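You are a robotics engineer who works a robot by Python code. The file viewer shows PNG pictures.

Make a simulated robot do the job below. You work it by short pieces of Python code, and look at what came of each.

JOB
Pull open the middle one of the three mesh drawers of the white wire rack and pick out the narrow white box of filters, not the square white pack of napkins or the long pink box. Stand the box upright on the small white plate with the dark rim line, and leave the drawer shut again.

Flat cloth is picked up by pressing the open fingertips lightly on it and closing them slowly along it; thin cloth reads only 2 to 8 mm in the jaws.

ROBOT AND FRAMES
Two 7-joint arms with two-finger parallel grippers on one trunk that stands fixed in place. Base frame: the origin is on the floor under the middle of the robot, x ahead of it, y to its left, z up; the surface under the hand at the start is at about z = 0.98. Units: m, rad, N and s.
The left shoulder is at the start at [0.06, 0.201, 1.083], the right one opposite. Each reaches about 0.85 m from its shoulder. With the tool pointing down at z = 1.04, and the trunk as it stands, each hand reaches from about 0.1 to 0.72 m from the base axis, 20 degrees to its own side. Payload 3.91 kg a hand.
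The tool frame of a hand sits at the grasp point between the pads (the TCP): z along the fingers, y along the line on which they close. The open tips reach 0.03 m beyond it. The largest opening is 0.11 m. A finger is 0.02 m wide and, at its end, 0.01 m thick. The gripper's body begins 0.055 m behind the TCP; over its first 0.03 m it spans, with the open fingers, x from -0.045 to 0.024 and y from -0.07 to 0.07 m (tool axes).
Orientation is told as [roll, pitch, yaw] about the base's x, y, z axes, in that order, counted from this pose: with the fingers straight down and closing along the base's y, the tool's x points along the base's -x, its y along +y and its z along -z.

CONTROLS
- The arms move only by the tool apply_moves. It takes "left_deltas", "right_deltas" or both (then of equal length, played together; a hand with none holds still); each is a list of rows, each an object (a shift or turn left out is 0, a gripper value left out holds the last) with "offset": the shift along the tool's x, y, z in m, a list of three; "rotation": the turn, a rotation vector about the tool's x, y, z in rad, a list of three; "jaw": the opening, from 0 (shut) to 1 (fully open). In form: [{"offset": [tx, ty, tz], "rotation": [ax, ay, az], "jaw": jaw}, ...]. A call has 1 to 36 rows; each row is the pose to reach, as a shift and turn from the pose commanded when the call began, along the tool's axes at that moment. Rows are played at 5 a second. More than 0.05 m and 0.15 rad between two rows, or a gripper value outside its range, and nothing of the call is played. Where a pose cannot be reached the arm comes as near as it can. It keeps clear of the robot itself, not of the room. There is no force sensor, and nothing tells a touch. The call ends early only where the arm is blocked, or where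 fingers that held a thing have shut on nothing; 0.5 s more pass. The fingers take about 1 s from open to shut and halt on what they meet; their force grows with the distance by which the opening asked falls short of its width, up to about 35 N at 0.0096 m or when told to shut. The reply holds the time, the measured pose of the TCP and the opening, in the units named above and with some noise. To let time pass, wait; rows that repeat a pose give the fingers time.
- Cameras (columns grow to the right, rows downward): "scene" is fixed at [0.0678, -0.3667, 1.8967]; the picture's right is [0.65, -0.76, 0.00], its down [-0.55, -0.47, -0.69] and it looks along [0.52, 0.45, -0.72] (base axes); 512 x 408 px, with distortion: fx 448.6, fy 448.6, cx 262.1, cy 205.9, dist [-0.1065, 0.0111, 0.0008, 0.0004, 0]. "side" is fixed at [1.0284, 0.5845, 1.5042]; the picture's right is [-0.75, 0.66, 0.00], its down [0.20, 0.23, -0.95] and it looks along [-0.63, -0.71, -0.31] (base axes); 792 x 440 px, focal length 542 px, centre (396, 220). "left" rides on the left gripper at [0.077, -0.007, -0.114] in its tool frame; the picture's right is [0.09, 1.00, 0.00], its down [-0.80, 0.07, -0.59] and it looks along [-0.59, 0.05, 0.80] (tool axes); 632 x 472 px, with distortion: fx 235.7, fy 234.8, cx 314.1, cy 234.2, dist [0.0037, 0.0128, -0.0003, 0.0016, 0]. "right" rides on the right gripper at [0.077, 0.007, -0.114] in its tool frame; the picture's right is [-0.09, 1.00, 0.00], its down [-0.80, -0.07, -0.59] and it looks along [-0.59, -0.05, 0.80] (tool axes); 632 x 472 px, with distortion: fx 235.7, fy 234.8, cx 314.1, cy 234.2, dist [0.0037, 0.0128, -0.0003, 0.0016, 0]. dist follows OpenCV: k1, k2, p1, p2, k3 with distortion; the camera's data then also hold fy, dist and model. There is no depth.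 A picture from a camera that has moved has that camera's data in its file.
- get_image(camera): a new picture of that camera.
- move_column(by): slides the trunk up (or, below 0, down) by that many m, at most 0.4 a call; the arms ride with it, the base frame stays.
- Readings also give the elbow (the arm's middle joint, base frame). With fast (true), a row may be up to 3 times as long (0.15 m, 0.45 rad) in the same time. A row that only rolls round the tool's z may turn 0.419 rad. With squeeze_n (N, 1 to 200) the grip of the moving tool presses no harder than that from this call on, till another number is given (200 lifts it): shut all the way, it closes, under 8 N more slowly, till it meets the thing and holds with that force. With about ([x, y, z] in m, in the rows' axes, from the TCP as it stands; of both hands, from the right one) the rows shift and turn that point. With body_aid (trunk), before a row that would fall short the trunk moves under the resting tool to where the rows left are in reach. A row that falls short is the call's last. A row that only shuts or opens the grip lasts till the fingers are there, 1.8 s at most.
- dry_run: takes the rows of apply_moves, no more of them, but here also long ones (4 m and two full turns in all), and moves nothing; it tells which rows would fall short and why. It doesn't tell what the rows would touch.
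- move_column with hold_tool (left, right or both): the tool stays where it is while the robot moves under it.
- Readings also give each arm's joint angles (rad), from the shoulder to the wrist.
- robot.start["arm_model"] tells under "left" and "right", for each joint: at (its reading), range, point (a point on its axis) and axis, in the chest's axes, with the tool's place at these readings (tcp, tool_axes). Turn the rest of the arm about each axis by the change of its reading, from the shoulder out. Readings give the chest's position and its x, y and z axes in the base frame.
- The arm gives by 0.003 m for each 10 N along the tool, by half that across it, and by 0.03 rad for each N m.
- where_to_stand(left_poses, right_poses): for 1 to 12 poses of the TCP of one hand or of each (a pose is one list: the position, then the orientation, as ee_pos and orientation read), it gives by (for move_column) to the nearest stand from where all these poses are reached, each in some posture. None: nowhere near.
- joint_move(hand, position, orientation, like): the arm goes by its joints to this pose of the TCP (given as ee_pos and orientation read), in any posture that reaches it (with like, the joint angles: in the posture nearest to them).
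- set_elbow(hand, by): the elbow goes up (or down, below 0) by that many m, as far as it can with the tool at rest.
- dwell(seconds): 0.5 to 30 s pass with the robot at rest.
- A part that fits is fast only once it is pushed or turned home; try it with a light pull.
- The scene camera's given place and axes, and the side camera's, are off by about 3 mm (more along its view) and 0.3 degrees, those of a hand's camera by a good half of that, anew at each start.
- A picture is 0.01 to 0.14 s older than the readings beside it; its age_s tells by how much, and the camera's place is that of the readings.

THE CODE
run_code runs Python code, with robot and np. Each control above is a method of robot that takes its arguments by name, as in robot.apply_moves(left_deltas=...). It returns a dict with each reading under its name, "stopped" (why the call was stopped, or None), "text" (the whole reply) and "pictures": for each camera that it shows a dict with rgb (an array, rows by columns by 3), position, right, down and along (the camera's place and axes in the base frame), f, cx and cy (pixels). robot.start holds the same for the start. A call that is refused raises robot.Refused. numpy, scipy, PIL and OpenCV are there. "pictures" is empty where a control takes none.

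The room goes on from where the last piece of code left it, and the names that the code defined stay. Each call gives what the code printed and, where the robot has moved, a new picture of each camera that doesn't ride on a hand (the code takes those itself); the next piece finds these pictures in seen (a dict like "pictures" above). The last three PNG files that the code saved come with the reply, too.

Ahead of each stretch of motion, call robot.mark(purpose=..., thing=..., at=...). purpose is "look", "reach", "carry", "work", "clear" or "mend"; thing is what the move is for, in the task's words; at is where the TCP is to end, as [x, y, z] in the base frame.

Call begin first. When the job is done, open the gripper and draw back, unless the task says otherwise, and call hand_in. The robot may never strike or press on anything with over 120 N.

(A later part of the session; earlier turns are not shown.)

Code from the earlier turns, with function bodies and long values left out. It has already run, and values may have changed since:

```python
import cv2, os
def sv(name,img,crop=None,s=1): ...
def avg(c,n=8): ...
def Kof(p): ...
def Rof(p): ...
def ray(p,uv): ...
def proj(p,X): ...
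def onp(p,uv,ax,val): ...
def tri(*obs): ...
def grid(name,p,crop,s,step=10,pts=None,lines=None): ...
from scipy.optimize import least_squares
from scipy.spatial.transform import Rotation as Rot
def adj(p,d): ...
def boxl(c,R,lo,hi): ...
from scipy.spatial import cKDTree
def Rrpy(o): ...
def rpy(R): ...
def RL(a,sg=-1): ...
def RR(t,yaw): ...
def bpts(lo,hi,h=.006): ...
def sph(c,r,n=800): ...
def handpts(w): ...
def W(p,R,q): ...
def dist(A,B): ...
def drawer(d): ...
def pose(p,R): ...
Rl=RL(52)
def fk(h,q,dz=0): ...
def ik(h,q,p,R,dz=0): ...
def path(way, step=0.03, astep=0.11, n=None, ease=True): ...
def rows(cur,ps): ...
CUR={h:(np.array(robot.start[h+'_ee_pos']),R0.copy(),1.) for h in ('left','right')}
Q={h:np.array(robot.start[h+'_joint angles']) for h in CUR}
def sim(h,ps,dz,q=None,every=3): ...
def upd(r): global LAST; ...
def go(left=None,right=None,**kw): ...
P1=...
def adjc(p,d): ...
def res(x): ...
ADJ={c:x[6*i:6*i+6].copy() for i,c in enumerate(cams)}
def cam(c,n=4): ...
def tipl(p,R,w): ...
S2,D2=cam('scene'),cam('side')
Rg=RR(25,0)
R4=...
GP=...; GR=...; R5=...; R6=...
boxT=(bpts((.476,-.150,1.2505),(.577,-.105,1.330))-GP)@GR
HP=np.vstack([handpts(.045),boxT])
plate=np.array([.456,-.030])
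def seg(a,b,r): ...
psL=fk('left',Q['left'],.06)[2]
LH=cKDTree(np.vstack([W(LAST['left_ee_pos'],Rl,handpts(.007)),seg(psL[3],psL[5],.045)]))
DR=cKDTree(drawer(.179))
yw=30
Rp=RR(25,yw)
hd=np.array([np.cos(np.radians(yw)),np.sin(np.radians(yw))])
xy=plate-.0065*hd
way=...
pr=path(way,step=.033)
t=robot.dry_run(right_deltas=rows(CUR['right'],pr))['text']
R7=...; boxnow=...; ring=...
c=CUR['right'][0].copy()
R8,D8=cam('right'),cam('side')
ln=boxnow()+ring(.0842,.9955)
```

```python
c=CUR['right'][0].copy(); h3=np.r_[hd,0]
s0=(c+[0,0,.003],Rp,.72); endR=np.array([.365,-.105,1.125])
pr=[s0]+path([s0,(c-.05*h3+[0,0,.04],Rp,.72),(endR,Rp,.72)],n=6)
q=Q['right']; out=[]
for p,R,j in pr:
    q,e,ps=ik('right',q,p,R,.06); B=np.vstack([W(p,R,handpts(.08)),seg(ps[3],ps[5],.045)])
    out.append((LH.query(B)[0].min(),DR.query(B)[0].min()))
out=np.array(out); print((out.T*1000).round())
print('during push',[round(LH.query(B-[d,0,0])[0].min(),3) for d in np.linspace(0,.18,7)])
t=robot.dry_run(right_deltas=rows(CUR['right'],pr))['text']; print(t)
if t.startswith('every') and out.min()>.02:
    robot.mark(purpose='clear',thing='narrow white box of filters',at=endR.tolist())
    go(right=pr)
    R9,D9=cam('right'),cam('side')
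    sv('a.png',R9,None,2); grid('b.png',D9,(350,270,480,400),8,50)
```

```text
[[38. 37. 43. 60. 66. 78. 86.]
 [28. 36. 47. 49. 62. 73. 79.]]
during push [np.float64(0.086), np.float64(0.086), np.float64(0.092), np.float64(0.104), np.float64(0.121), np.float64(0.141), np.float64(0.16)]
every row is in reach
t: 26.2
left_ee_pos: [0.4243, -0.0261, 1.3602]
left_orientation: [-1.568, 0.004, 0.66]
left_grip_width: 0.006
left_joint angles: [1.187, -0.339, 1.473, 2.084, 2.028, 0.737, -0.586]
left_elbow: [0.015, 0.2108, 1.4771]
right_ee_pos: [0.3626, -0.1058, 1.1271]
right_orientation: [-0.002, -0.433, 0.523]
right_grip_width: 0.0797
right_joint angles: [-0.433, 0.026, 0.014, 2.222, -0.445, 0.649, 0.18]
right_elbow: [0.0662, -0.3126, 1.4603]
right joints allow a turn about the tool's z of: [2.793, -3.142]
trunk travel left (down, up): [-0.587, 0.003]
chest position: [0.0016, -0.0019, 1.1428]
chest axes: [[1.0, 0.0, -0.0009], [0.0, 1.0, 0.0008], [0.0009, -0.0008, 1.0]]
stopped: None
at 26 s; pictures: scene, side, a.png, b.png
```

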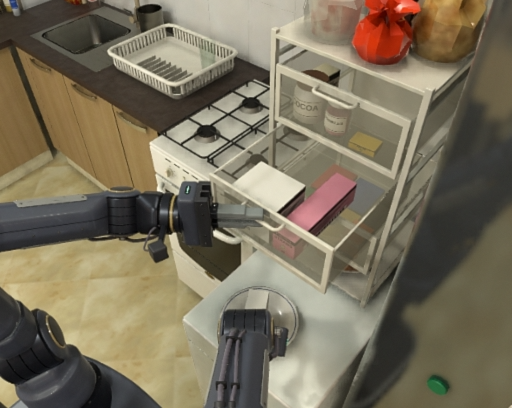

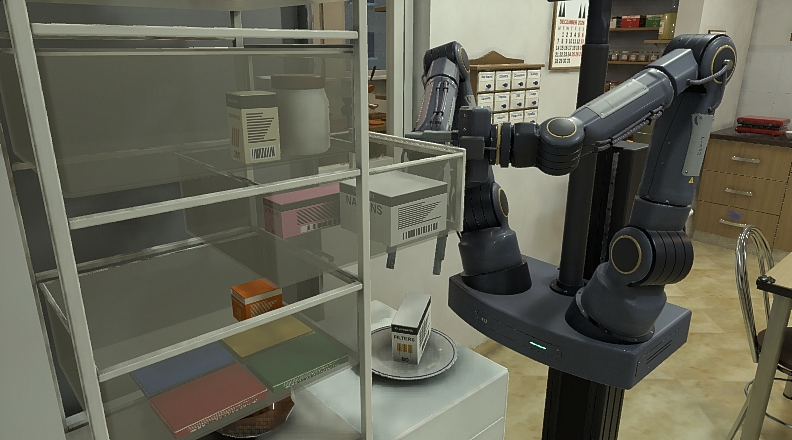

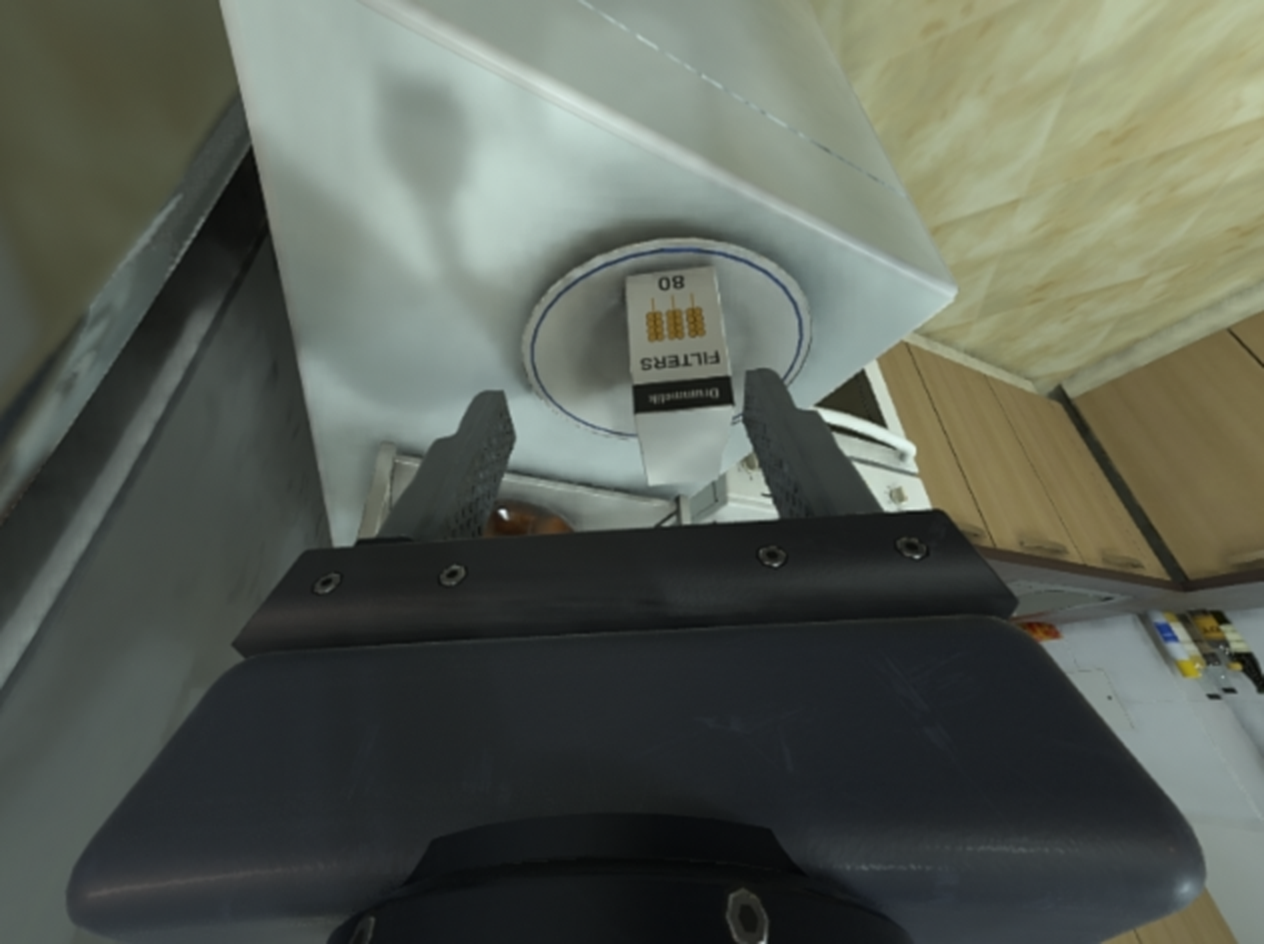

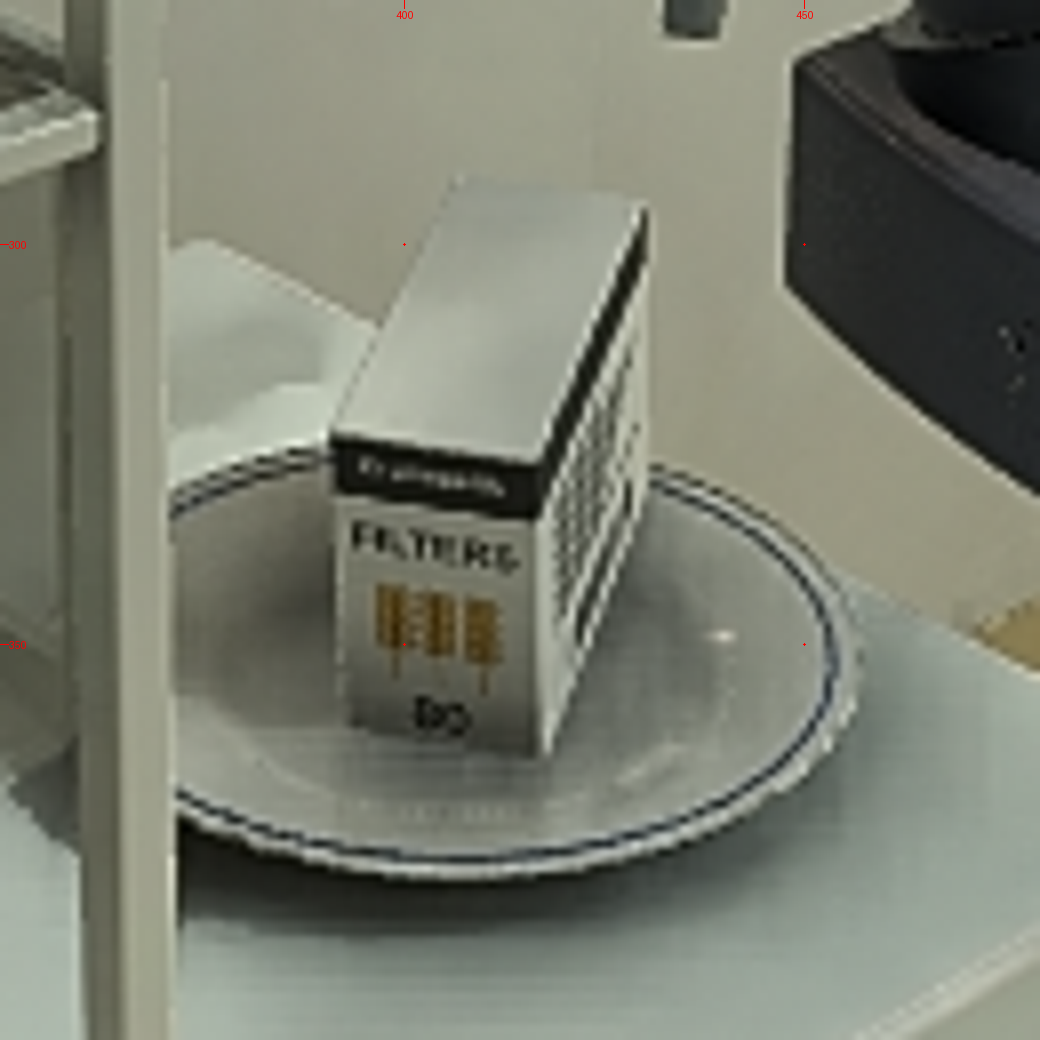

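```python
hx,hy,hz=.0505,.0225,.0795
def fitbox(obs,x0=(.44,-.04,.99,0,0,.5)):
    def rs(v):
        M=Rot.from_euler('xyz',v[3:6]).as_matrix()
        return np.concatenate([proj(p,v[:3]+M@(np.array(k)*[hx,hy,hz]))[0]-uv for p,k,uv in obs])
    s=least_squares(rs,x0); print(s.x[:3],np.degrees(s.x[3:]),'res',np.abs(s.fun).max()); return s.x
obs=[(D9,(1,-1,1),(390.75,323.6)),(D9,(1,1,1),(417.1,327.4)),(D9,(-1,-1,1),(406.6,291.6)),(D9,(-1,1,1),(430.3,295)),(D9,(1,1,0),(417.8,364.5)),(D9,(1,-1,0),(392,360.5)),
(R9,(-1,-1,0),(312.7,137.7)),(R9,(-1,1,0),(356.7,132.7)),(R9,(-1,-1,1),(316.7,206.7)),(R9,(-1,1,1),(367.2,201.7)),(R9,(1,-1,1),(323.7,242.2)),(R9,(1,1,1),(358.7,238.7))]
bx=fitbox(obs); MB=Rot.from_euler('xyz',bx[3:]).as_matrix()
ln=boxl(bx[:3],MB,(-hx,-hy,0),(hx,hy,hz))+ring(.0842,.9955)
grid('a.png',R9,(240,100,430,260),6,50,lines=ln); grid('b.png',D9,(350,270,480,400),8,50,lines=ln)
```

```text
[ 0.4313 -0.0386  0.9905] [-0.0899  7.8764 31.7514] res 0.7069007608531024
at 26 s; pictures: a.png, b.png
```

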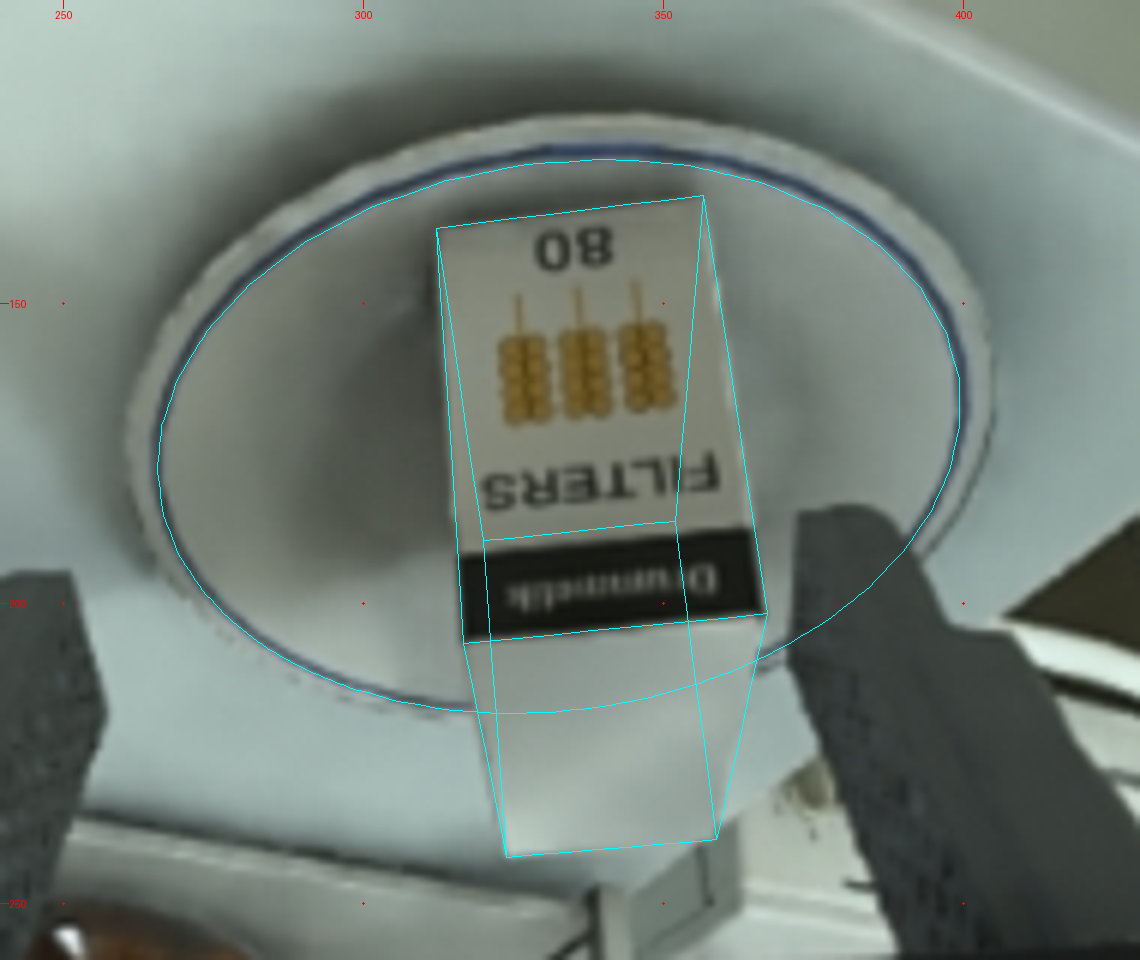

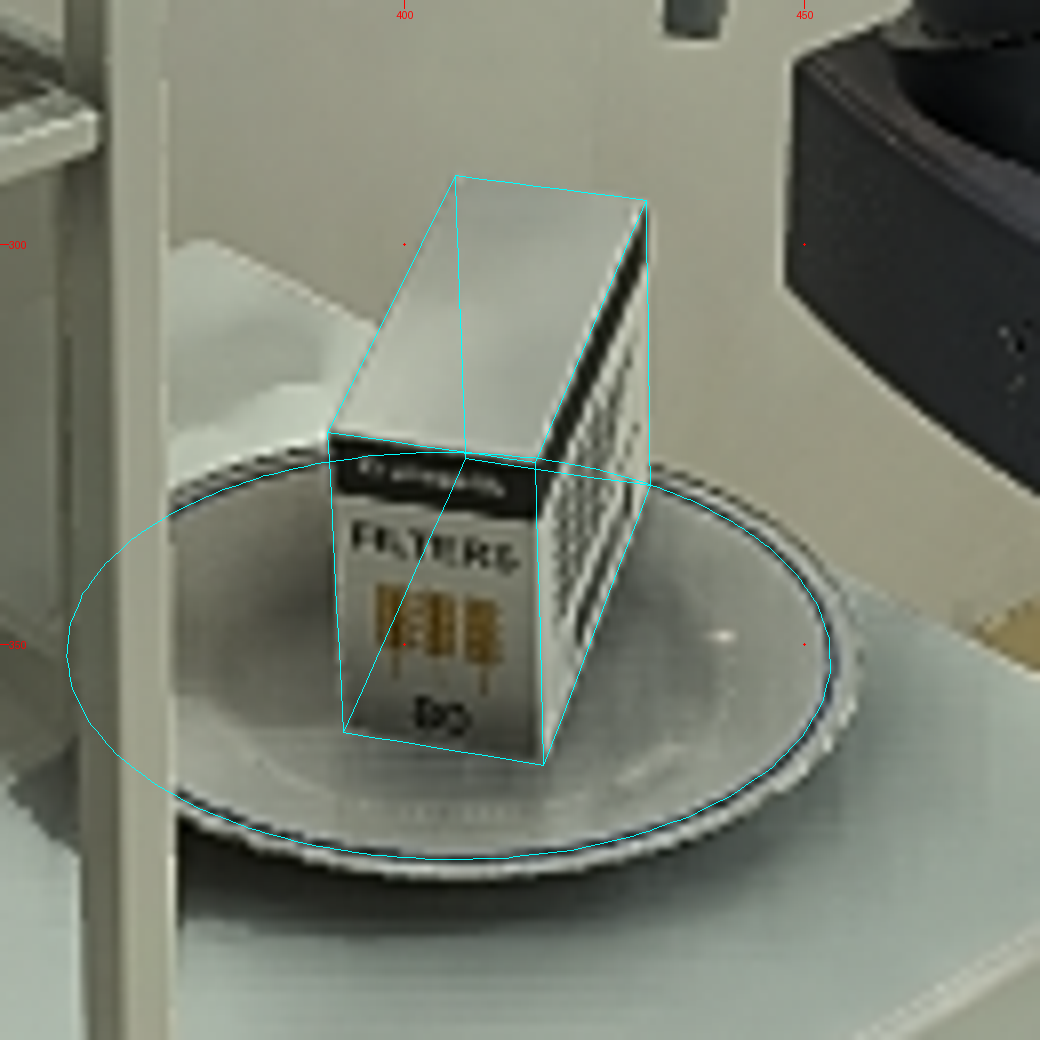

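```python
f8=lambda x,y:(350+x/8-.5,270+y/8-.5); f4=lambda x,y:(160+x/4-.5,y/4-.5)
print('earlier contact pose')
b8=fitbox([(D8,(1,-1,1),f8(281,440)),(D8,(1,1,1),f8(493,476)),(D8,(-1,-1,1),f8(428,231)),(D8,(1,1,0),f8(489,804)),(D8,(1,-1,0),f8(285,767)),(R8,(-1,-1,0),f4(414,253)),(R8,(-1,1,0),f4(720,221)),(R8,(-1,-1,1),f4(369,659)),(R8,(-1,1,1),f4(780,620)),(R8,(1,-1,1),f4(515,1008)),(R8,(1,1,1),f4(744,993))])
def fitplate(p):
    g=p['rgb'].astype(np.float32)[...,0]; out=[]
    from scipy.ndimage import map_coordinates
    rr=np.linspace(.079,.0875,35)
    for a in np.linspace(0,2*np.pi,90,endpoint=False):
        X=np.c_[plate[0]+rr*np.cos(a),plate[1]+rr*np.sin(a),np.full(35,.9955)]; uv=proj(p,X)
        if uv.min()<1: continue
        v=map_coordinates(g,[uv[:,1],uv[:,0]],order=1); i=v.argmin()
        if 2<i<32 and min(v[:i].max(),v[i:].max())-v[i]>18: out.append(X[i,:2])
    out=np.array(out); s=least_squares(lambda c:np.linalg.norm(out-c[:2],axis=1)-c[2],[*plate,.084],loss='cauchy',f_scale=.0006); return s.x,len(out)
for p in (R7,R8,R9,D2,D8,D9): print(fitplate(p))
```

```text
earlier contact pose
[ 0.4549 -0.0287  0.9893] [ 0.3327  1.0475 29.9307] res 1.721764514962615
(array([ 0.4571, -0.0295,  0.0843]), 57)
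(array([ 0.4575, -0.0291,  0.0851]), 54)
(array([ 0.4542, -0.0308,  0.084 ]), 67)
(array([ 0.4573, -0.0296,  0.084 ]), 67)
(array([ 0.4568, -0.0286,  0.0831]), 54)
(array([ 0.4553, -0.0296,  0.084 ]), 57)
at 26 s; pictures: none, as the robot has not moved
```

```python
plate=np.array([.4548,-.0302])
g2=bx[:3]+MB@[-.007,0,.082]; R2g=RR(23,31.7); h3=np.array([np.cos(bx[5]),np.sin(bx[5]),0])
pr=path([CUR['right'],(g2-.028*h3+[0,0,.036],R2g,.68),(g2-[0,0,.001],R2g,.6)],n=8)
def clear(pr,w):
    q=Q['right']; out=[]
    for p,R,j in pr:
        q,e,ps=ik('right',q,p,R,.06); B=np.vstack([W(p,R,handpts(w)),seg(ps[3],ps[5],.045)])
        out.append((LH.query(B)[0].min(),DR.query(B)[0].min()))
    out=np.array(out); print((out.T*1000).round()); return out.min()
BP=bx[:3]+bpts((-hx,-hy,0),(hx,hy,hz),.003)@MB.T
print([round(dist(BP,W(p,R,handpts(j*.11))),4) for p,R,j in pr])
t=robot.dry_run(right_deltas=rows(CUR['right'],pr))['text']; print(t,g2)
if clear(pr,.08)>.02 and t.startswith('every'):
    robot.mark(purpose='mend',thing='narrow white box of filters',at=g2.tolist())
    r=go(right=pr)
    if r['stopped'] is None: r=go(right=[(CUR['right'][0],CUR['right'][1],0.)],squeeze_n=15)
    R10,D10=cam('right'),cam('side')
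    ln=boxl(bx[:3],MB,(-hx,-hy,0),(hx,hy,hz))+ring(.0842,.9955)
    grid('a.png',R10,(160,0,480,280),4,50,lines=ln); grid('b.png',D10,(350,270,480,400),8,50,lines=ln)
```

```text
[np.float64(0.0337), np.float64(0.0255), np.float64(0.0174), np.float64(0.0155), np.float64(0.0142), np.float64(0.0117), np.float64(0.0107), np.float64(0.0105)]
every row is in reach [ 0.4349 -0.0362  1.0727]
[[80. 70. 61. 57. 45. 37. 37. 38.]
 [74. 65. 54. 47. 44. 46. 41. 37.]]
t: 28.5
left_ee_pos: [0.4242, -0.0261, 1.3602]
left_orientation: [-1.567, 0.003, 0.664]
left_grip_width: 0.006
left_joint angles: [1.183, -0.34, 1.47, 2.086, 2.032, 0.735, -0.586]
left_elbow: [0.0174, 0.2146, 1.4786]
right_ee_pos: [0.434, -0.0338, 1.0719]
right_orientation: [0.004, -0.398, 0.553]
right_grip_width: 0.065
right_joint angles: [-0.478, 0.433, 0.0, 2.005, -0.55, 0.522, 0.319]
right_elbow: [0.1867, -0.2452, 1.4557]
right joints allow a turn about the tool's z of: [4.189, -3.84]
trunk travel left (down, up): [-0.587, 0.003]
chest position: [0.0017, -0.0017, 1.1428]
chest axes: [[1.0, 0.0, -0.0011], [0.0, 1.0, 0.0006], [0.0011, -0.0006, 1.0]]
stopped: None
t: 30.1
left_ee_pos: [0.4243, -0.0261, 1.3602]
left_orientation: [-1.567, 0.003, 0.664]
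left_grip_width: 0.006
left_joint angles: [1.183, -0.34, 1.47, 2.086, 2.032, 0.735, -0.586]
left_elbow: [0.0174, 0.2146, 1.4786]
right_ee_pos: [0.4341, -0.0338, 1.0718]
right_orientation: [0.003, -0.398, 0.553]
right_grip_width: 0.0447
right_joint angles: [-0.48, 0.433, -0.002, 2.005, -0.55, 0.524, 0.321]
right_elbow: [0.1867, -0.2452, 1.4557]
right joints allow a turn about the tool's z of: [4.189, -3.84]
trunk travel left (down, up): [-0.587, 0.003]
chest position: [0.0017, -0.0017, 1.1428]
chest axes: [[1.0, 0.0, -0.0011], [0.0, 1.0, 0.0006], [0.0011, -0.0006, 1.0]]
stopped: None
at 30 s; pictures: scene, side, a.png, b.png
```

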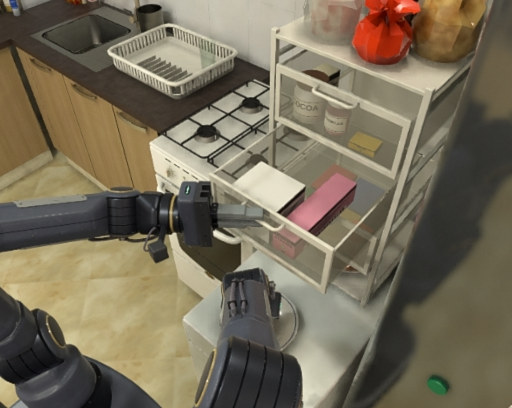

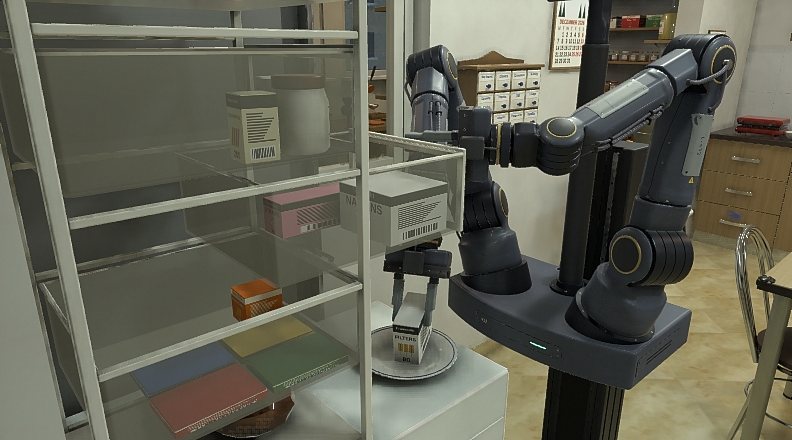

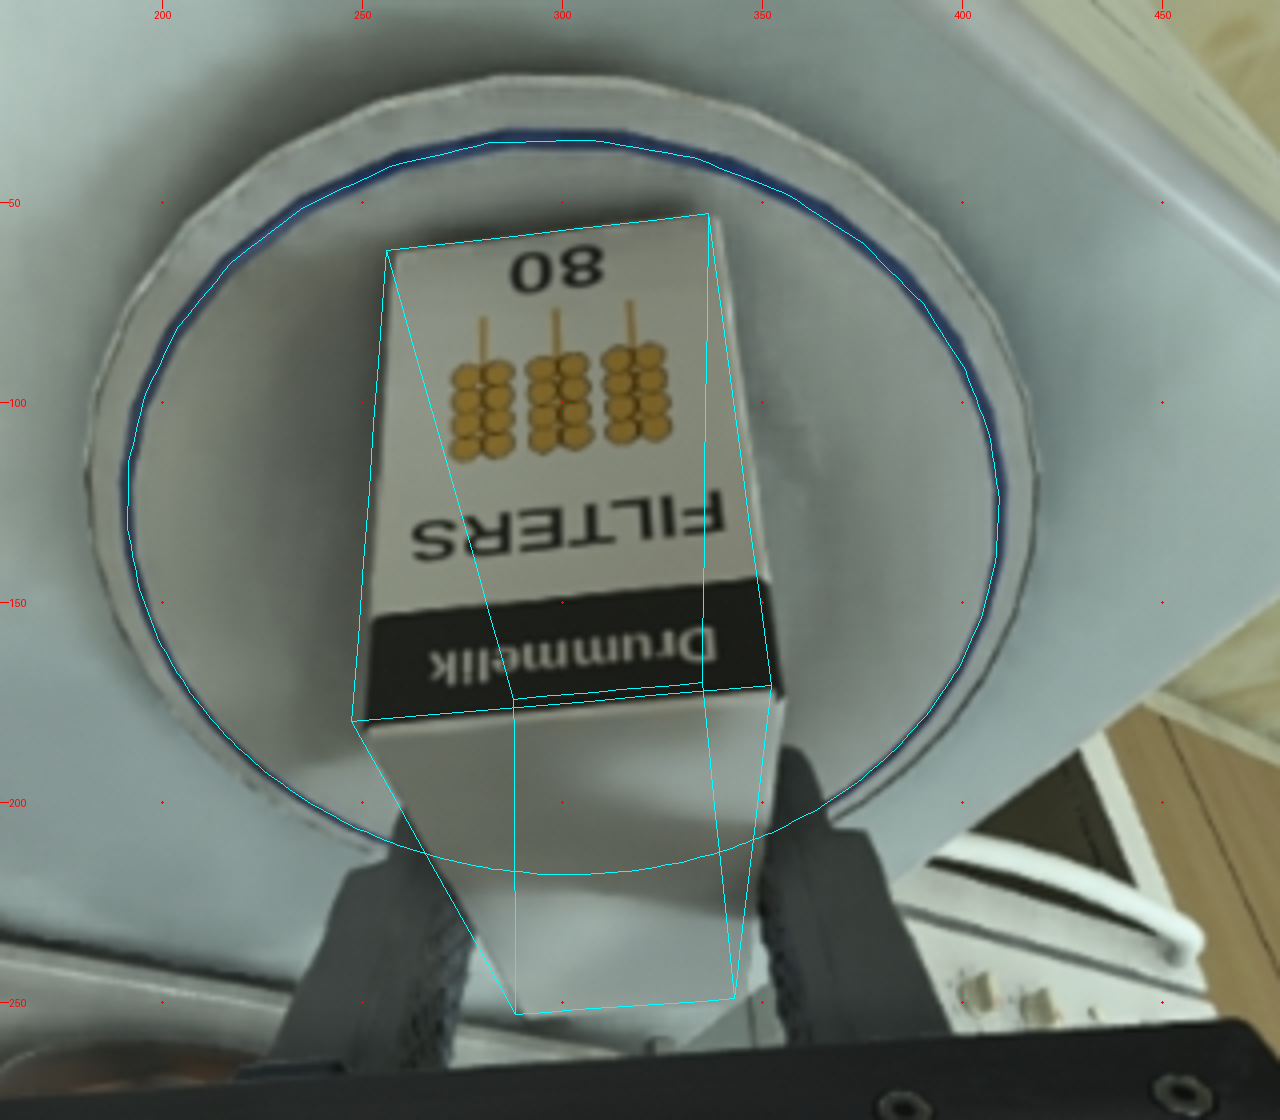

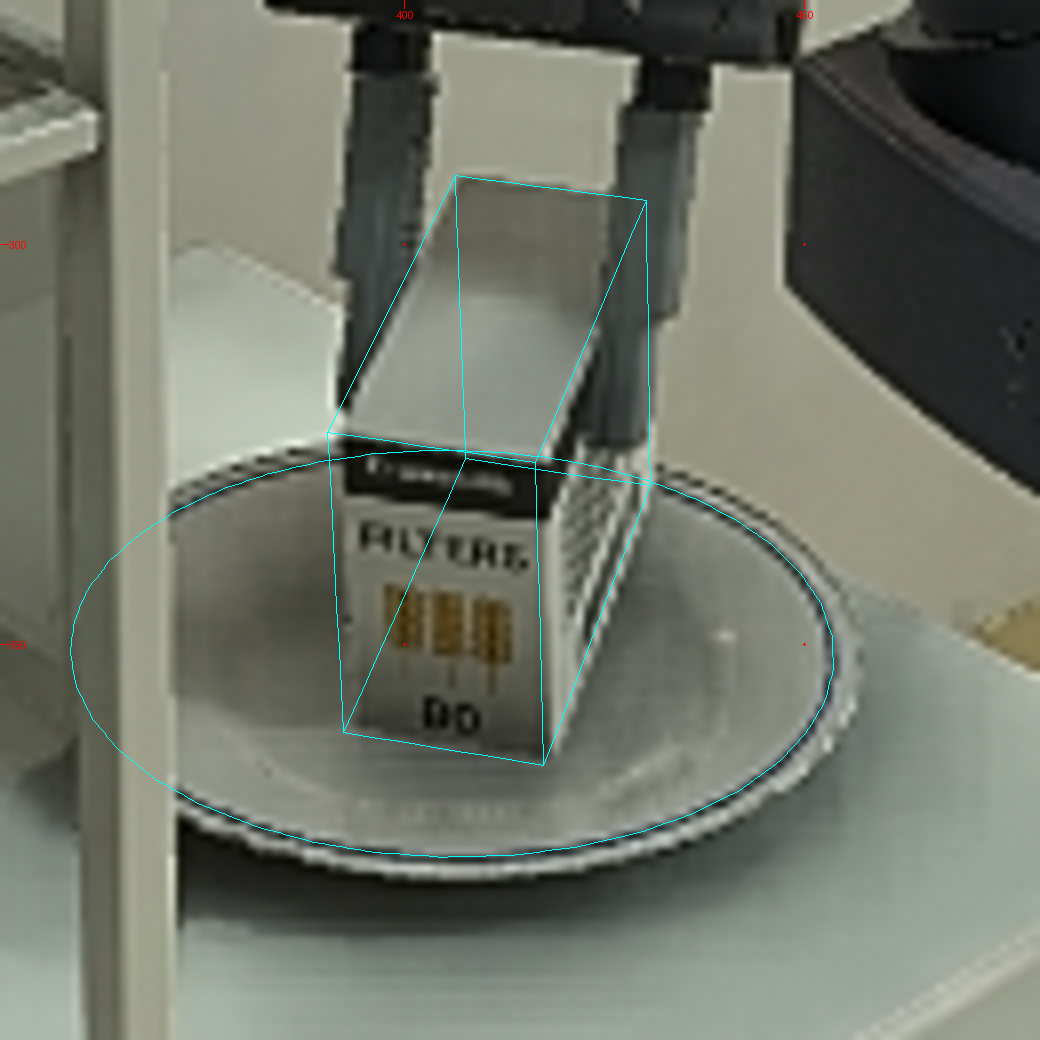

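```python
b0=bx[:3]+MB@[0,.002,0]
pm,Rm=np.array(LAST['right_ee_pos']),Rrpy(LAST['right_orientation'])
M1=Rot.from_euler('z',bx[5]).as_matrix(); dM=M1@MB.T
b1=np.r_[plate,.9878]
pf=b1+dM@(pm-b0); Rf=dM@CUR['right'][1]; cf=pf-(pm-CUR['right'][0])*[.8,.8,0]
c=CUR['right'][0]; Rh=Rot.from_rotvec(Rot.from_matrix(dM).as_rotvec()*.35).as_matrix()@CUR['right'][1]
pr=path([CUR['right'],(c+(cf-c)*.25+[0,0,.012],Rh,0),(cf+[0,0,.010],Rf,0),(cf,Rf,0)],step=.007,astep=.04)
t=robot.dry_run(right_deltas=rows(CUR['right'],pr))['text']; print(t,pf,rpy(Rf),len(pr))
if clear(pr,.045)>.02 and t.startswith('every'):
    robot.mark(purpose='mend',thing='narrow white box of filters',at=pf.tolist())
    go(right=pr)
    R11,D11=cam('right'),cam('side')
    ln=boxl(b1,M1,(-hx,-hy,0),(hx,hy,hz))+ring(.0842,.9955)
    grid('a.png',R11,(160,0,480,280),4,50,lines=ln); grid('b.png',D11,(350,270,480,400),8,50,lines=ln)
    for nm,(u0,v0,u1,v1) in dict(logo=(270,60,335,130),band=(262,135,345,190)).items():
        a=cv2.cvtColor(R10['rgb'][v0:v1,u0:u1],cv2.COLOR_RGB2GRAY).astype(np.float32);b=cv2.cvtColor(R11['rgb'][v0:v1,u0:u1],cv2.COLOR_RGB2GRAY).astype(np.float32)
        print(nm,cv2.findTransformECC(a,b,np.eye(2,3,dtype=np.float32),cv2.MOTION_TRANSLATION)[1][:,2])
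```

```text
every row is in reach [ 0.4492 -0.0331  1.069 ] [ 0.002  -0.5389  0.5523] 8
[[38. 38. 40. 46. 51. 53. 55. 56.]
 [38. 40. 41. 43. 44. 44. 44. 44.]]
t: 32.5
left_ee_pos: [0.424, -0.0261, 1.3602]
left_orientation: [-1.567, 0.003, 0.664]
left_grip_width: 0.006
left_joint angles: [1.187, -0.34, 1.473, 2.086, 2.032, 0.735, -0.586]
left_elbow: [0.0182, 0.2135, 1.4799]
right_ee_pos: [0.4476, -0.0336, 1.0756]
right_orientation: [0.001, -0.549, 0.553]
right_grip_width: 0.0447
right_joint angles: [-0.524, 0.417, -0.089, 2.065, -0.656, 0.318, 0.407]
right_elbow: [0.1785, -0.2442, 1.4563]
right joints allow a turn about the tool's z of: [4.189, -3.84]
trunk travel left (down, up): [-0.587, 0.003]
chest position: [-0.0005, -0.0004, 1.1421]
chest axes: [[1.0, 0.0, -0.0006], [0.0, 1.0, 0.0006], [0.0006, -0.0006, 1.0]]
stopped: None
Traceback (most recent call last):
  File "code25", line 18, in <module>
    print(nm,cv2.findTransformECC(a,b,np.eye(2,3,dtype=np.float32),cv2.MOTION_TRANSLATION)[1][:,2])
             ~~~~~~~~~~~~~~~~~~~~^^^^^^^^^^^^^^^^^^^^^^^^^^^^^^^^^^^^^^^^^^^^^^^^^^^^^^^^^
cv2.error: OpenCV(4.12.0) /io/opencv/modules/video/src/ecc.cpp:589: error: (-7:Iterations do not converge) The algorithm stopped before its convergence. The correlation is going to be minimized. Images may be uncorrelated or non-overlapped in function 'findTransformECC'
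at 32 s; pictures: scene, side, a.png, b.png
```

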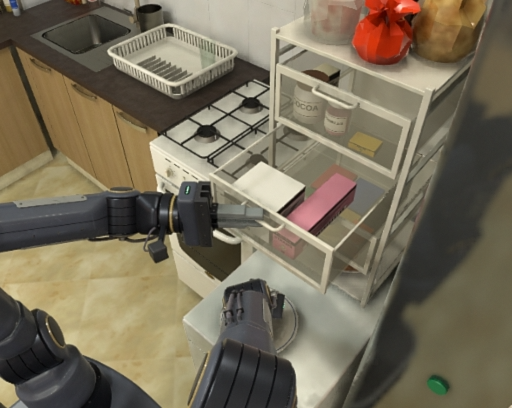

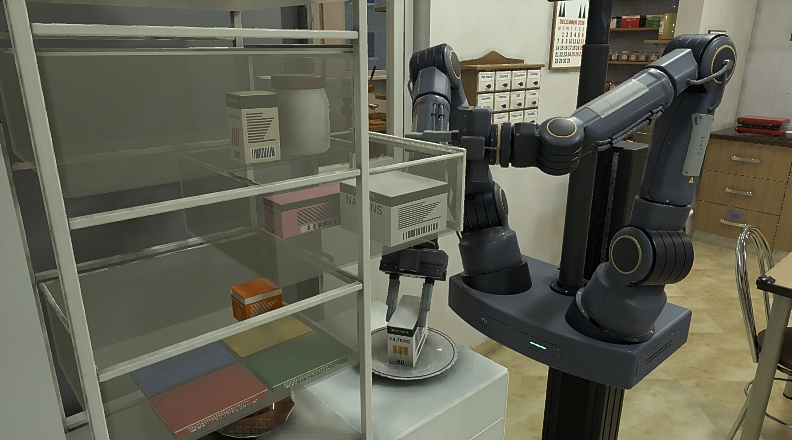

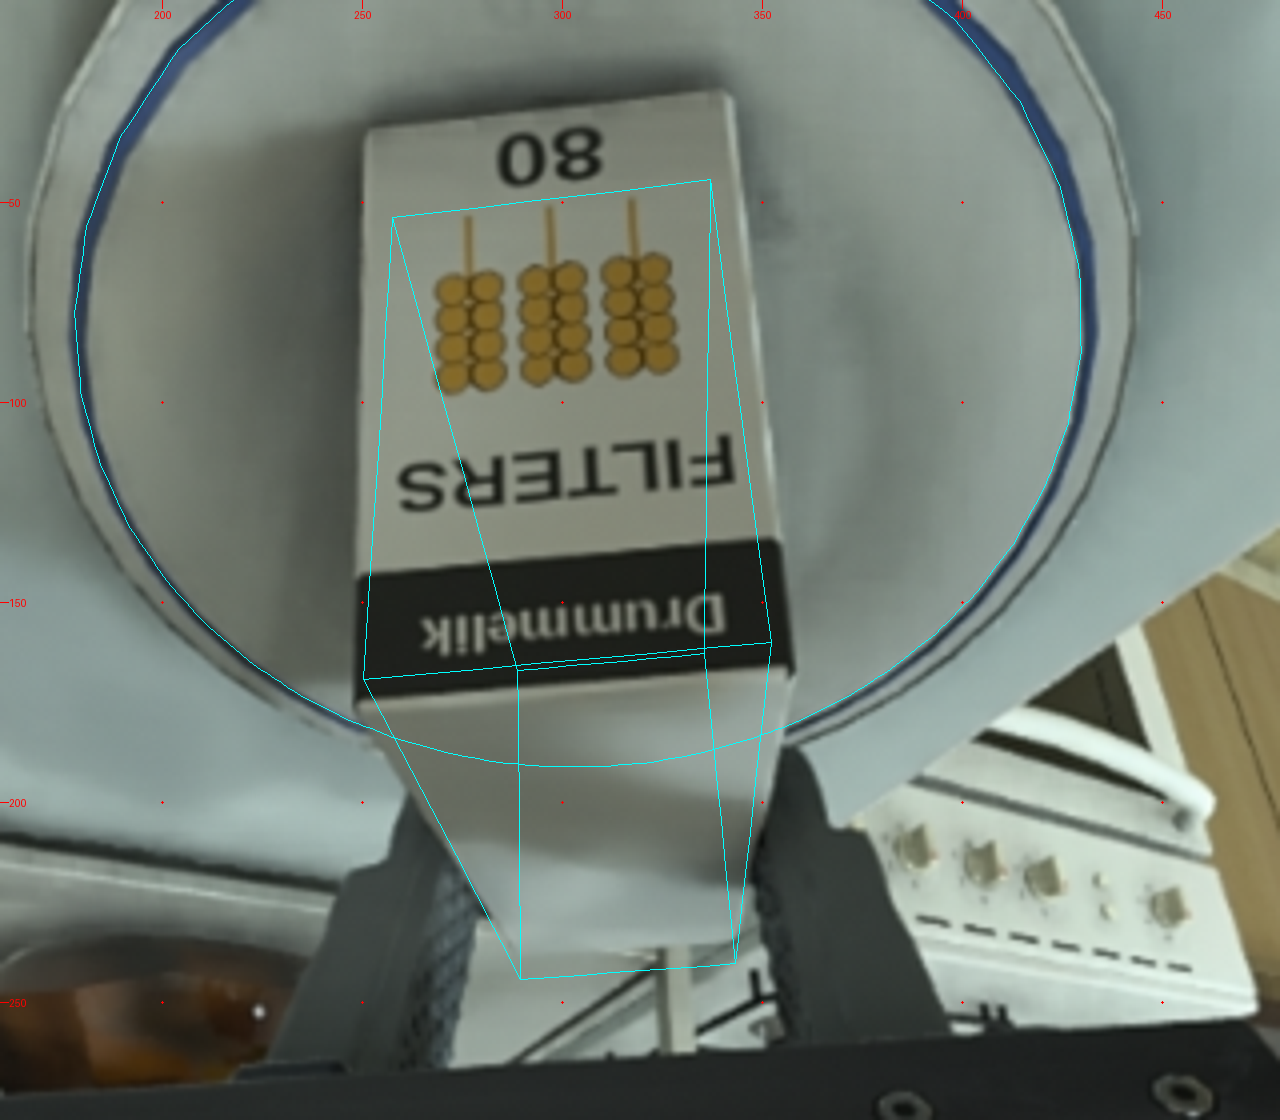

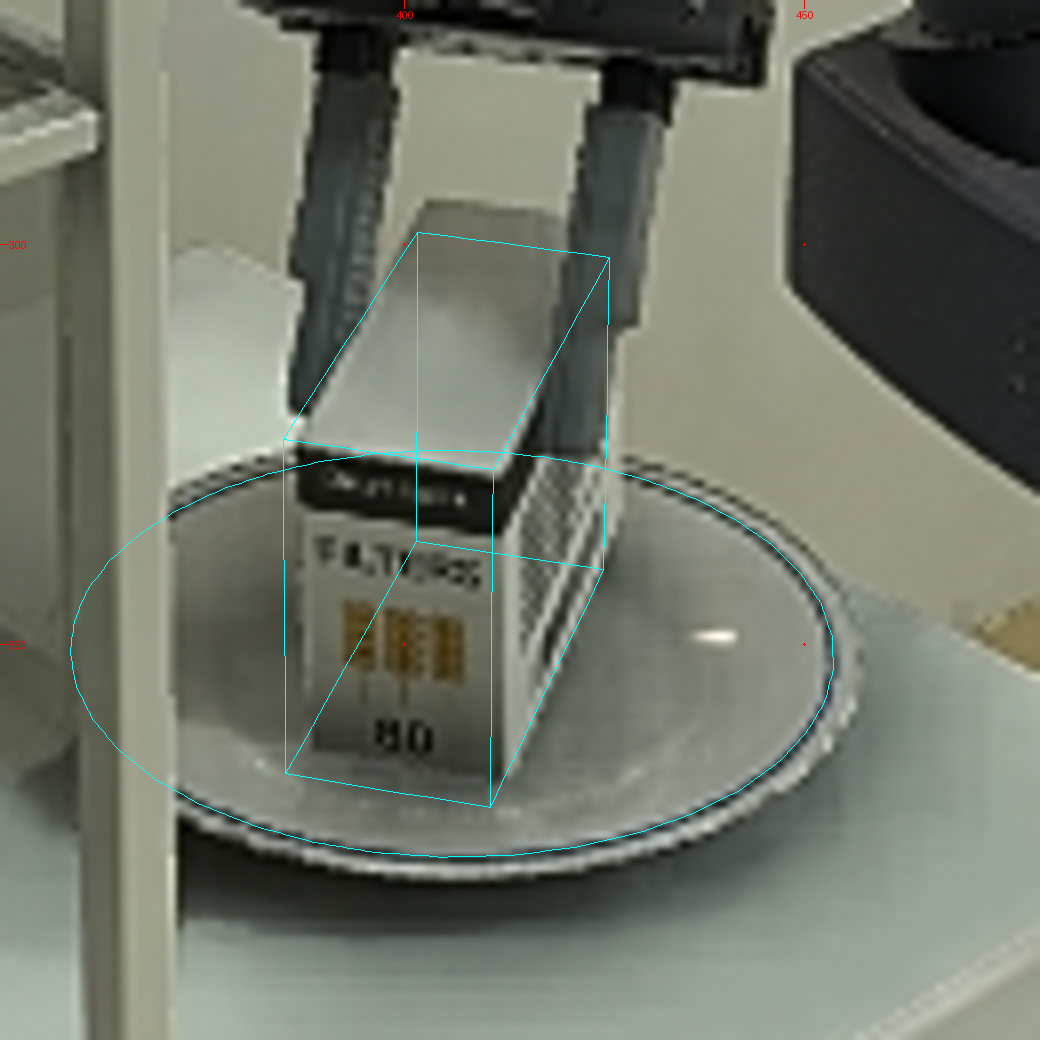

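```python
b11=fitbox([(D11,(1,-1,1),f8(293,440)),(D11,(1,1,1),f8(503,473)),(D11,(-1,-1,1),f8(426,198)),(D11,(1,1,0),f8(513,779)),(D11,(1,-1,0),f8(305,746)),(R11,(-1,-1,0),f4(365,128)),(R11,(-1,1,0),f4(733,88)),(R11,(-1,-1,1),f4(354,710)),(R11,(-1,1,1),f4(797,669)),(R11,(1,-1,1),f4(518,955)),(R11,(1,1,1),f4(735,941))])
for p in (R10,R11,D10,D11): print(fitplate(p))
def corners(b,pc):
    M=Rot.from_euler('xyz',b[3:]).as_matrix()
    for k in [(-1,-1),(-1,1),(1,-1),(1,1)]:
        X=b[:3]+M@[k[0]*hx,k[1]*hy,0]; print(k,'r',np.linalg.norm(X[:2]-pc).round(4),'z',X[2].round(4))
corners(b8,np.array([.4572,-.029])); corners(bx,plate); corners(b11,plate)
print(CUR['right'][0])
ln=boxl(b11[:3],Rot.from_euler('xyz',b11[3:]).as_matrix(),(-hx,-hy,0),(hx,hy,hz))
grid('a.png',R11,(160,0,480,280),4,50,lines=ln); grid('b.png',D11,(350,270,480,400),8,50)
```

```text
[ 0.4416 -0.0372  0.9907] [ 0.0746  6.4654 31.1517] res 0.9996968607571262
(array([ 0.4548, -0.0302,  0.0844]), 68)
(array([ 0.4553, -0.0291,  0.085 ]), 53)
(array([ 0.4554, -0.0297,  0.0841]), 58)
(array([ 0.4553, -0.0298,  0.0841]), 57)
(-1, -1) r 0.0564 z 0.9901
(-1, 1) r 0.0575 z 0.9904
(1, -1) r 0.053 z 0.9883
(1, 1) r 0.0542 z 0.9885
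(-1, -1) r 0.0764 z 0.9975
(-1, 1) r 0.0794 z 0.9974
(1, -1) r 0.0309 z 0.9837
(1, 1) r 0.0377 z 0.9836
(-1, -1) r 0.0686 z 0.9964
(-1, 1) r 0.0692 z 0.9965
(1, -1) r 0.0414 z 0.985
(1, 1) r 0.0423 z 0.9851
[ 0.4498 -0.035   1.069 ]
at 32 s; pictures: a.png, b.png
```

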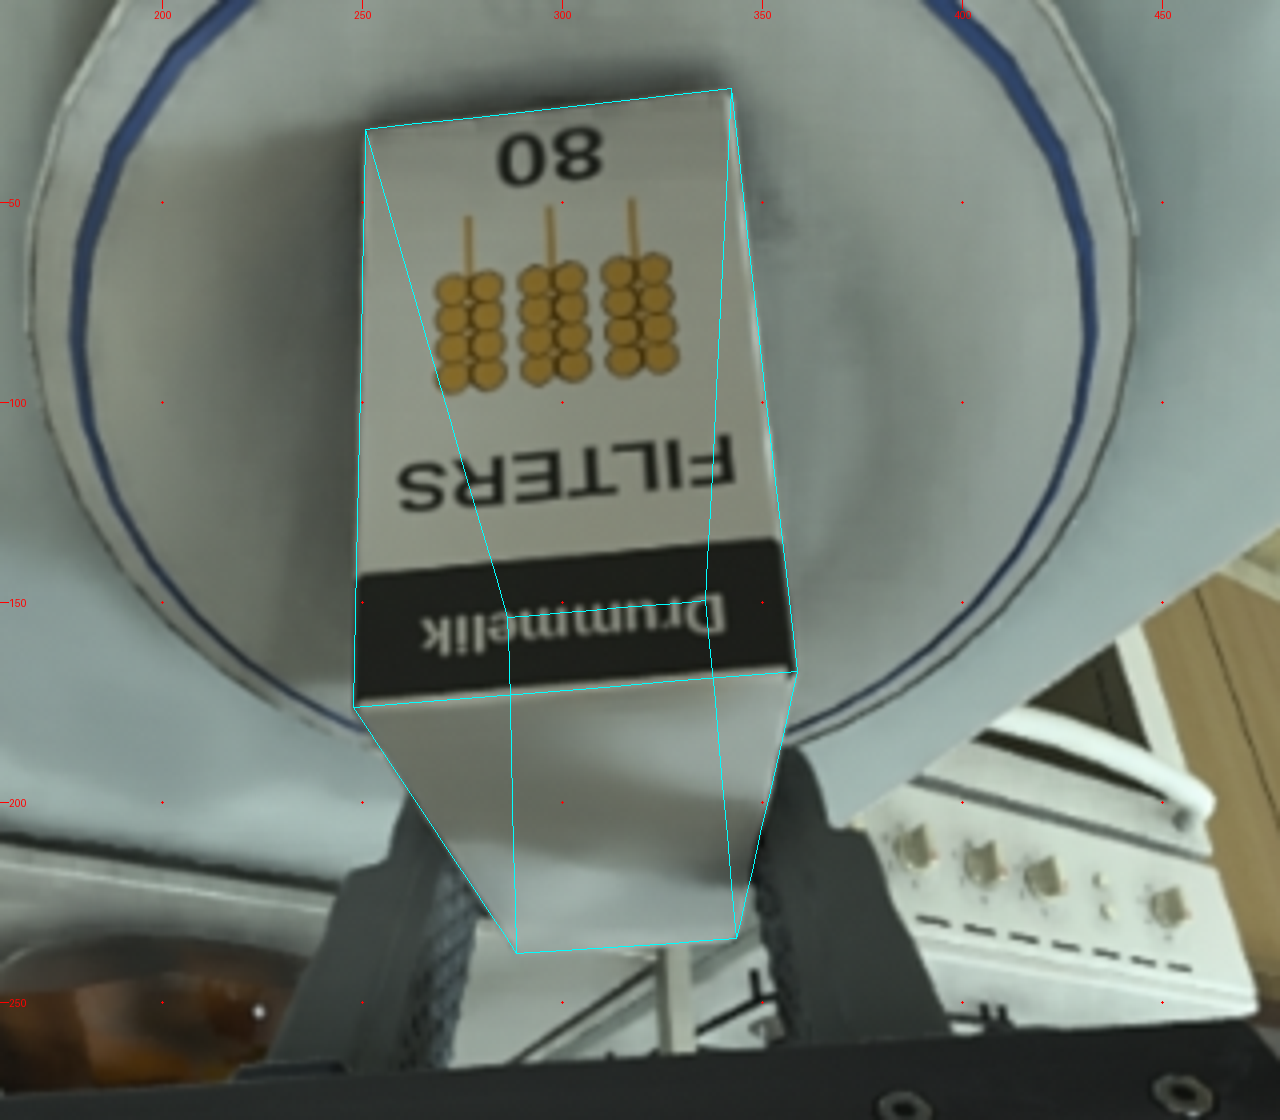

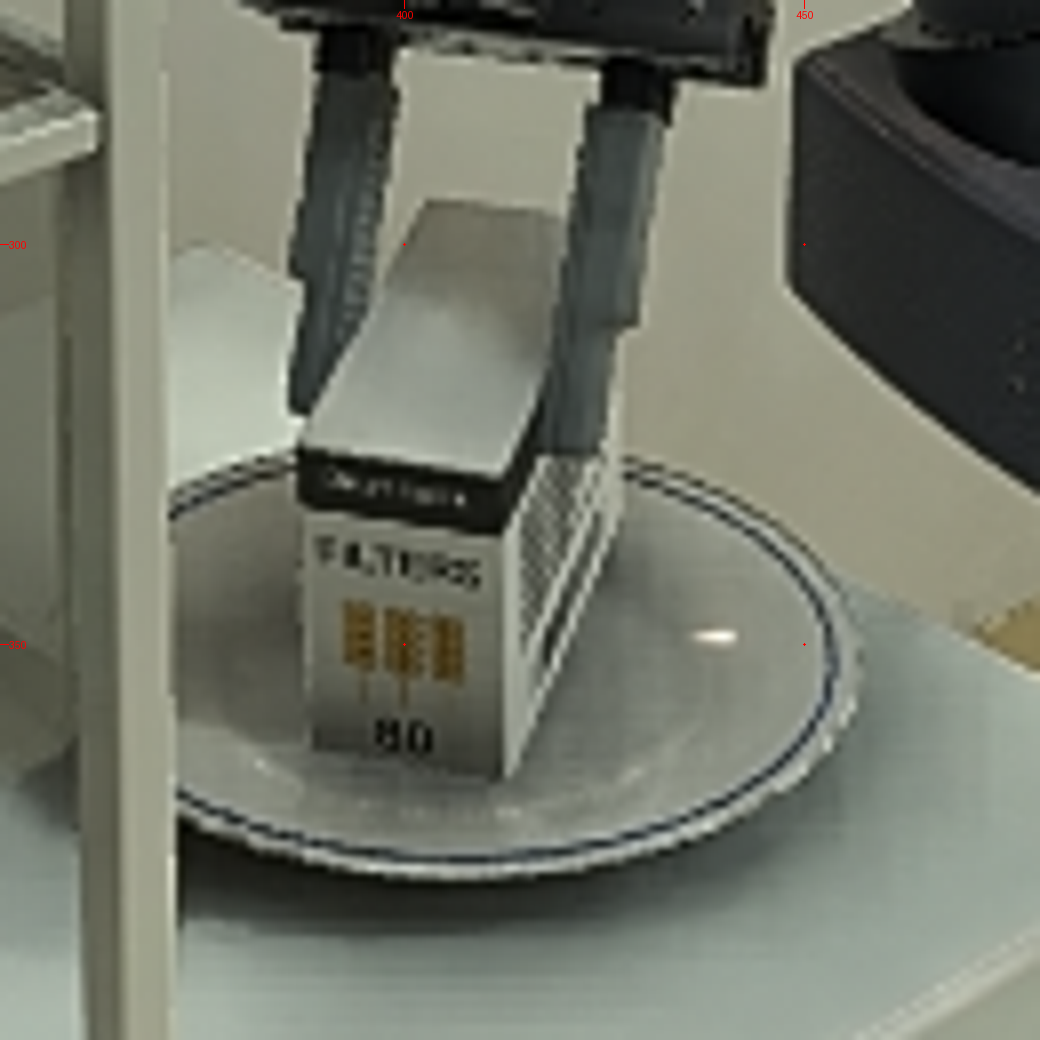

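```python
# TCP from the hand camera's reported pose
Rc0=Rof(P1['right']).T; Rt0=Rrpy([0.001,-0.436,-0.003]); Tc=Rt0.T@Rc0; oc=Rt0.T@(P1['right']['position']-np.array([0.4873,-0.1289,1.4258])); print(oc,Tc.T)
def tcp_of(p):
    q=adjc(p,-ADJ['right']); R=Rof(q).T@Tc.T; return q['position']-R@oc,R
for n,p in dict(R4=R4,R5=R5,R6=R6,R7=R7,R8=R8,R9=R9,R10=R10,R11=R11,now=cam('right')).items():
    a,R=tcp_of(p); print(n,a,rpy(R))
b10=fitbox([(D10,(1,-1,1),f8(340,430)),(D10,(1,1,1),f8(550,460)),(D10,(-1,-1,1),f8(461,177)),(D10,(1,1,0),f8(556,756)),(R10,(-1,-1,0),f4(393,250)),(R10,(-1,1,0),f4(720,215)),(R10,(-1,-1,1),f4(363,730)),(R10,(-1,1,1),f4(786,692)),(R10,(1,-1,1),f4(521,1010)),(R10,(1,1,1),f4(743,996))])
for b,p in ((b8,R8),(b10,R10),(b11,R11)):
    M=Rot.from_euler('xyz',b[3:]).as_matrix(); a,R=tcp_of(p); print('tcp in box',M.T@(a-b[:3]),'tip',M.T@(a+.03*R[:,2]-b[:3]),np.degrees(rpy(M.T@R)))
```

```text
[ 0.0786  0.0061 -0.1133] [[-0.0874  0.9961 -0.0026]
 [-0.8011 -0.0718 -0.5942]
 [-0.5922 -0.0499  0.8043]]
R4 [ 0.521  -0.1268  1.3375] [ 0.004  -0.4329 -0.0055]
R5 [ 0.521  -0.127   1.3376] [-0.001  -0.438  -0.0035]
R6 [ 0.5168 -0.1246  1.4751] [-0.002  -0.4351 -0.0031]
R7 [ 0.449  -0.0304  1.0897] [-0.0064 -0.4383  0.5254]
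R8 [ 0.4507 -0.0299  1.0761] [-0.0016 -0.4423  0.5232]
R9 [ 0.362  -0.1057  1.1275] [-0.003  -0.4327  0.5228]
R10 [ 0.4331 -0.0336  1.0728] [-0.003  -0.3966  0.5532]
R11 [ 0.4467 -0.0324  1.0767] [-0.0025 -0.551   0.5496]
now [ 0.4467 -0.0324  1.0767] [-0.0025 -0.551   0.5496]
[ 0.43   -0.0376  0.9912] [ 0.016   8.4278 31.975 ] res 1.0311506533180363
tcp in box [-0.0058  0.0016  0.0866] tip [0.0075 0.0014 0.0597] [ -0.4626 -26.3872   0.2108]
tcp in box [-0.0073  0.0017  0.0814] tip [0.0082 0.0016 0.0557] [ -0.1432 -31.1497  -0.2901]
tcp in box [-0.0029  0.0015  0.0862] tip [0.0156 0.0015 0.0626] [ -0.2846 -38.0322   0.4215]
at 32 s; pictures: none, as the robot has not moved
```

```python
plate=np.array([.4552,-.0297])
pm,Rm=tcp_of(R11); M0=Rot.from_euler('xyz',b11[3:]).as_matrix(); M1=Rot.from_euler('z',b11[5]).as_matrix(); dM=M1@M0.T
b1=np.r_[plate,.996]; pf=b1+dM@(pm-b11[:3]); Rf=Rrpy([0,rpy(dM@Rm)[1],.5523]); cf=pf-[-.001,.0024,.001]
c=CUR['right'][0]
pr=path([CUR['right'],(c+[0,0,.02],CUR['right'][1],0),(cf+[0,0,.005],Rf,0),(cf,Rf,0)],step=.008,astep=.045)
t=robot.dry_run(right_deltas=rows(CUR['right'],pr))['text']; print(t,pf,cf,rpy(Rf),len(pr))
if clear(pr,.045)>.02 and t.startswith('every'):
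    robot.mark(purpose='mend',thing='narrow white box of filters',at=(pf-[0,0,.006]).tolist())
    go(right=pr)
    R12,D12=cam('right'),cam('side'); print(tcp_of(R12)[0],rpy(tcp_of(R12)[1]))
    ln=boxl(b1,M1,(-hx,-hy,0),(hx,hy,hz))+ring(.0842,.9955)
    grid('a.png',R12,(160,0,480,280),4,50,lines=ln); grid('b.png',D12,(350,270,480,400),8,50,lines=ln)
```

```text
every row is in reach [ 0.4519 -0.0299  1.0822] [ 0.4529 -0.0323  1.0812] [ 0.     -0.6638  0.5523] 8
[[55. 51. 48. 49. 56. 63. 65. 67.]
 [44. 44. 41. 42. 48. 54. 56. 58.]]
t: 34.4
left_ee_pos: [0.4244, -0.026, 1.3602]
left_orientation: [-1.566, 0.003, 0.662]
left_grip_width: 0.006
left_joint angles: [1.183, -0.34, 1.471, 2.086, 2.032, 0.735, -0.586]
left_elbow: [0.0182, 0.2135, 1.4799]
right_ee_pos: [0.4516, -0.0332, 1.0809]
right_orientation: [-0.001, -0.664, 0.551]
right_grip_width: 0.0447
right_joint angles: [-0.646, 0.4, -0.244, 2.126, -0.778, 0.148, 0.538]
right_elbow: [0.1649, -0.2339, 1.4616]
right joints allow a turn about the tool's z of: [4.363, -4.014]
trunk travel left (down, up): [-0.587, 0.003]
chest position: [0.0007, -0.0006, 1.1427]
chest axes: [[1.0, -0.0001, -0.0011], [0.0001, 1.0, 0.0006], [0.0011, -0.0006, 1.0]]
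stopped: None
[ 0.449  -0.0321  1.0821] [-0.0043 -0.6639  0.5508]
at 34 s; pictures: scene, side, a.png, b.png
```

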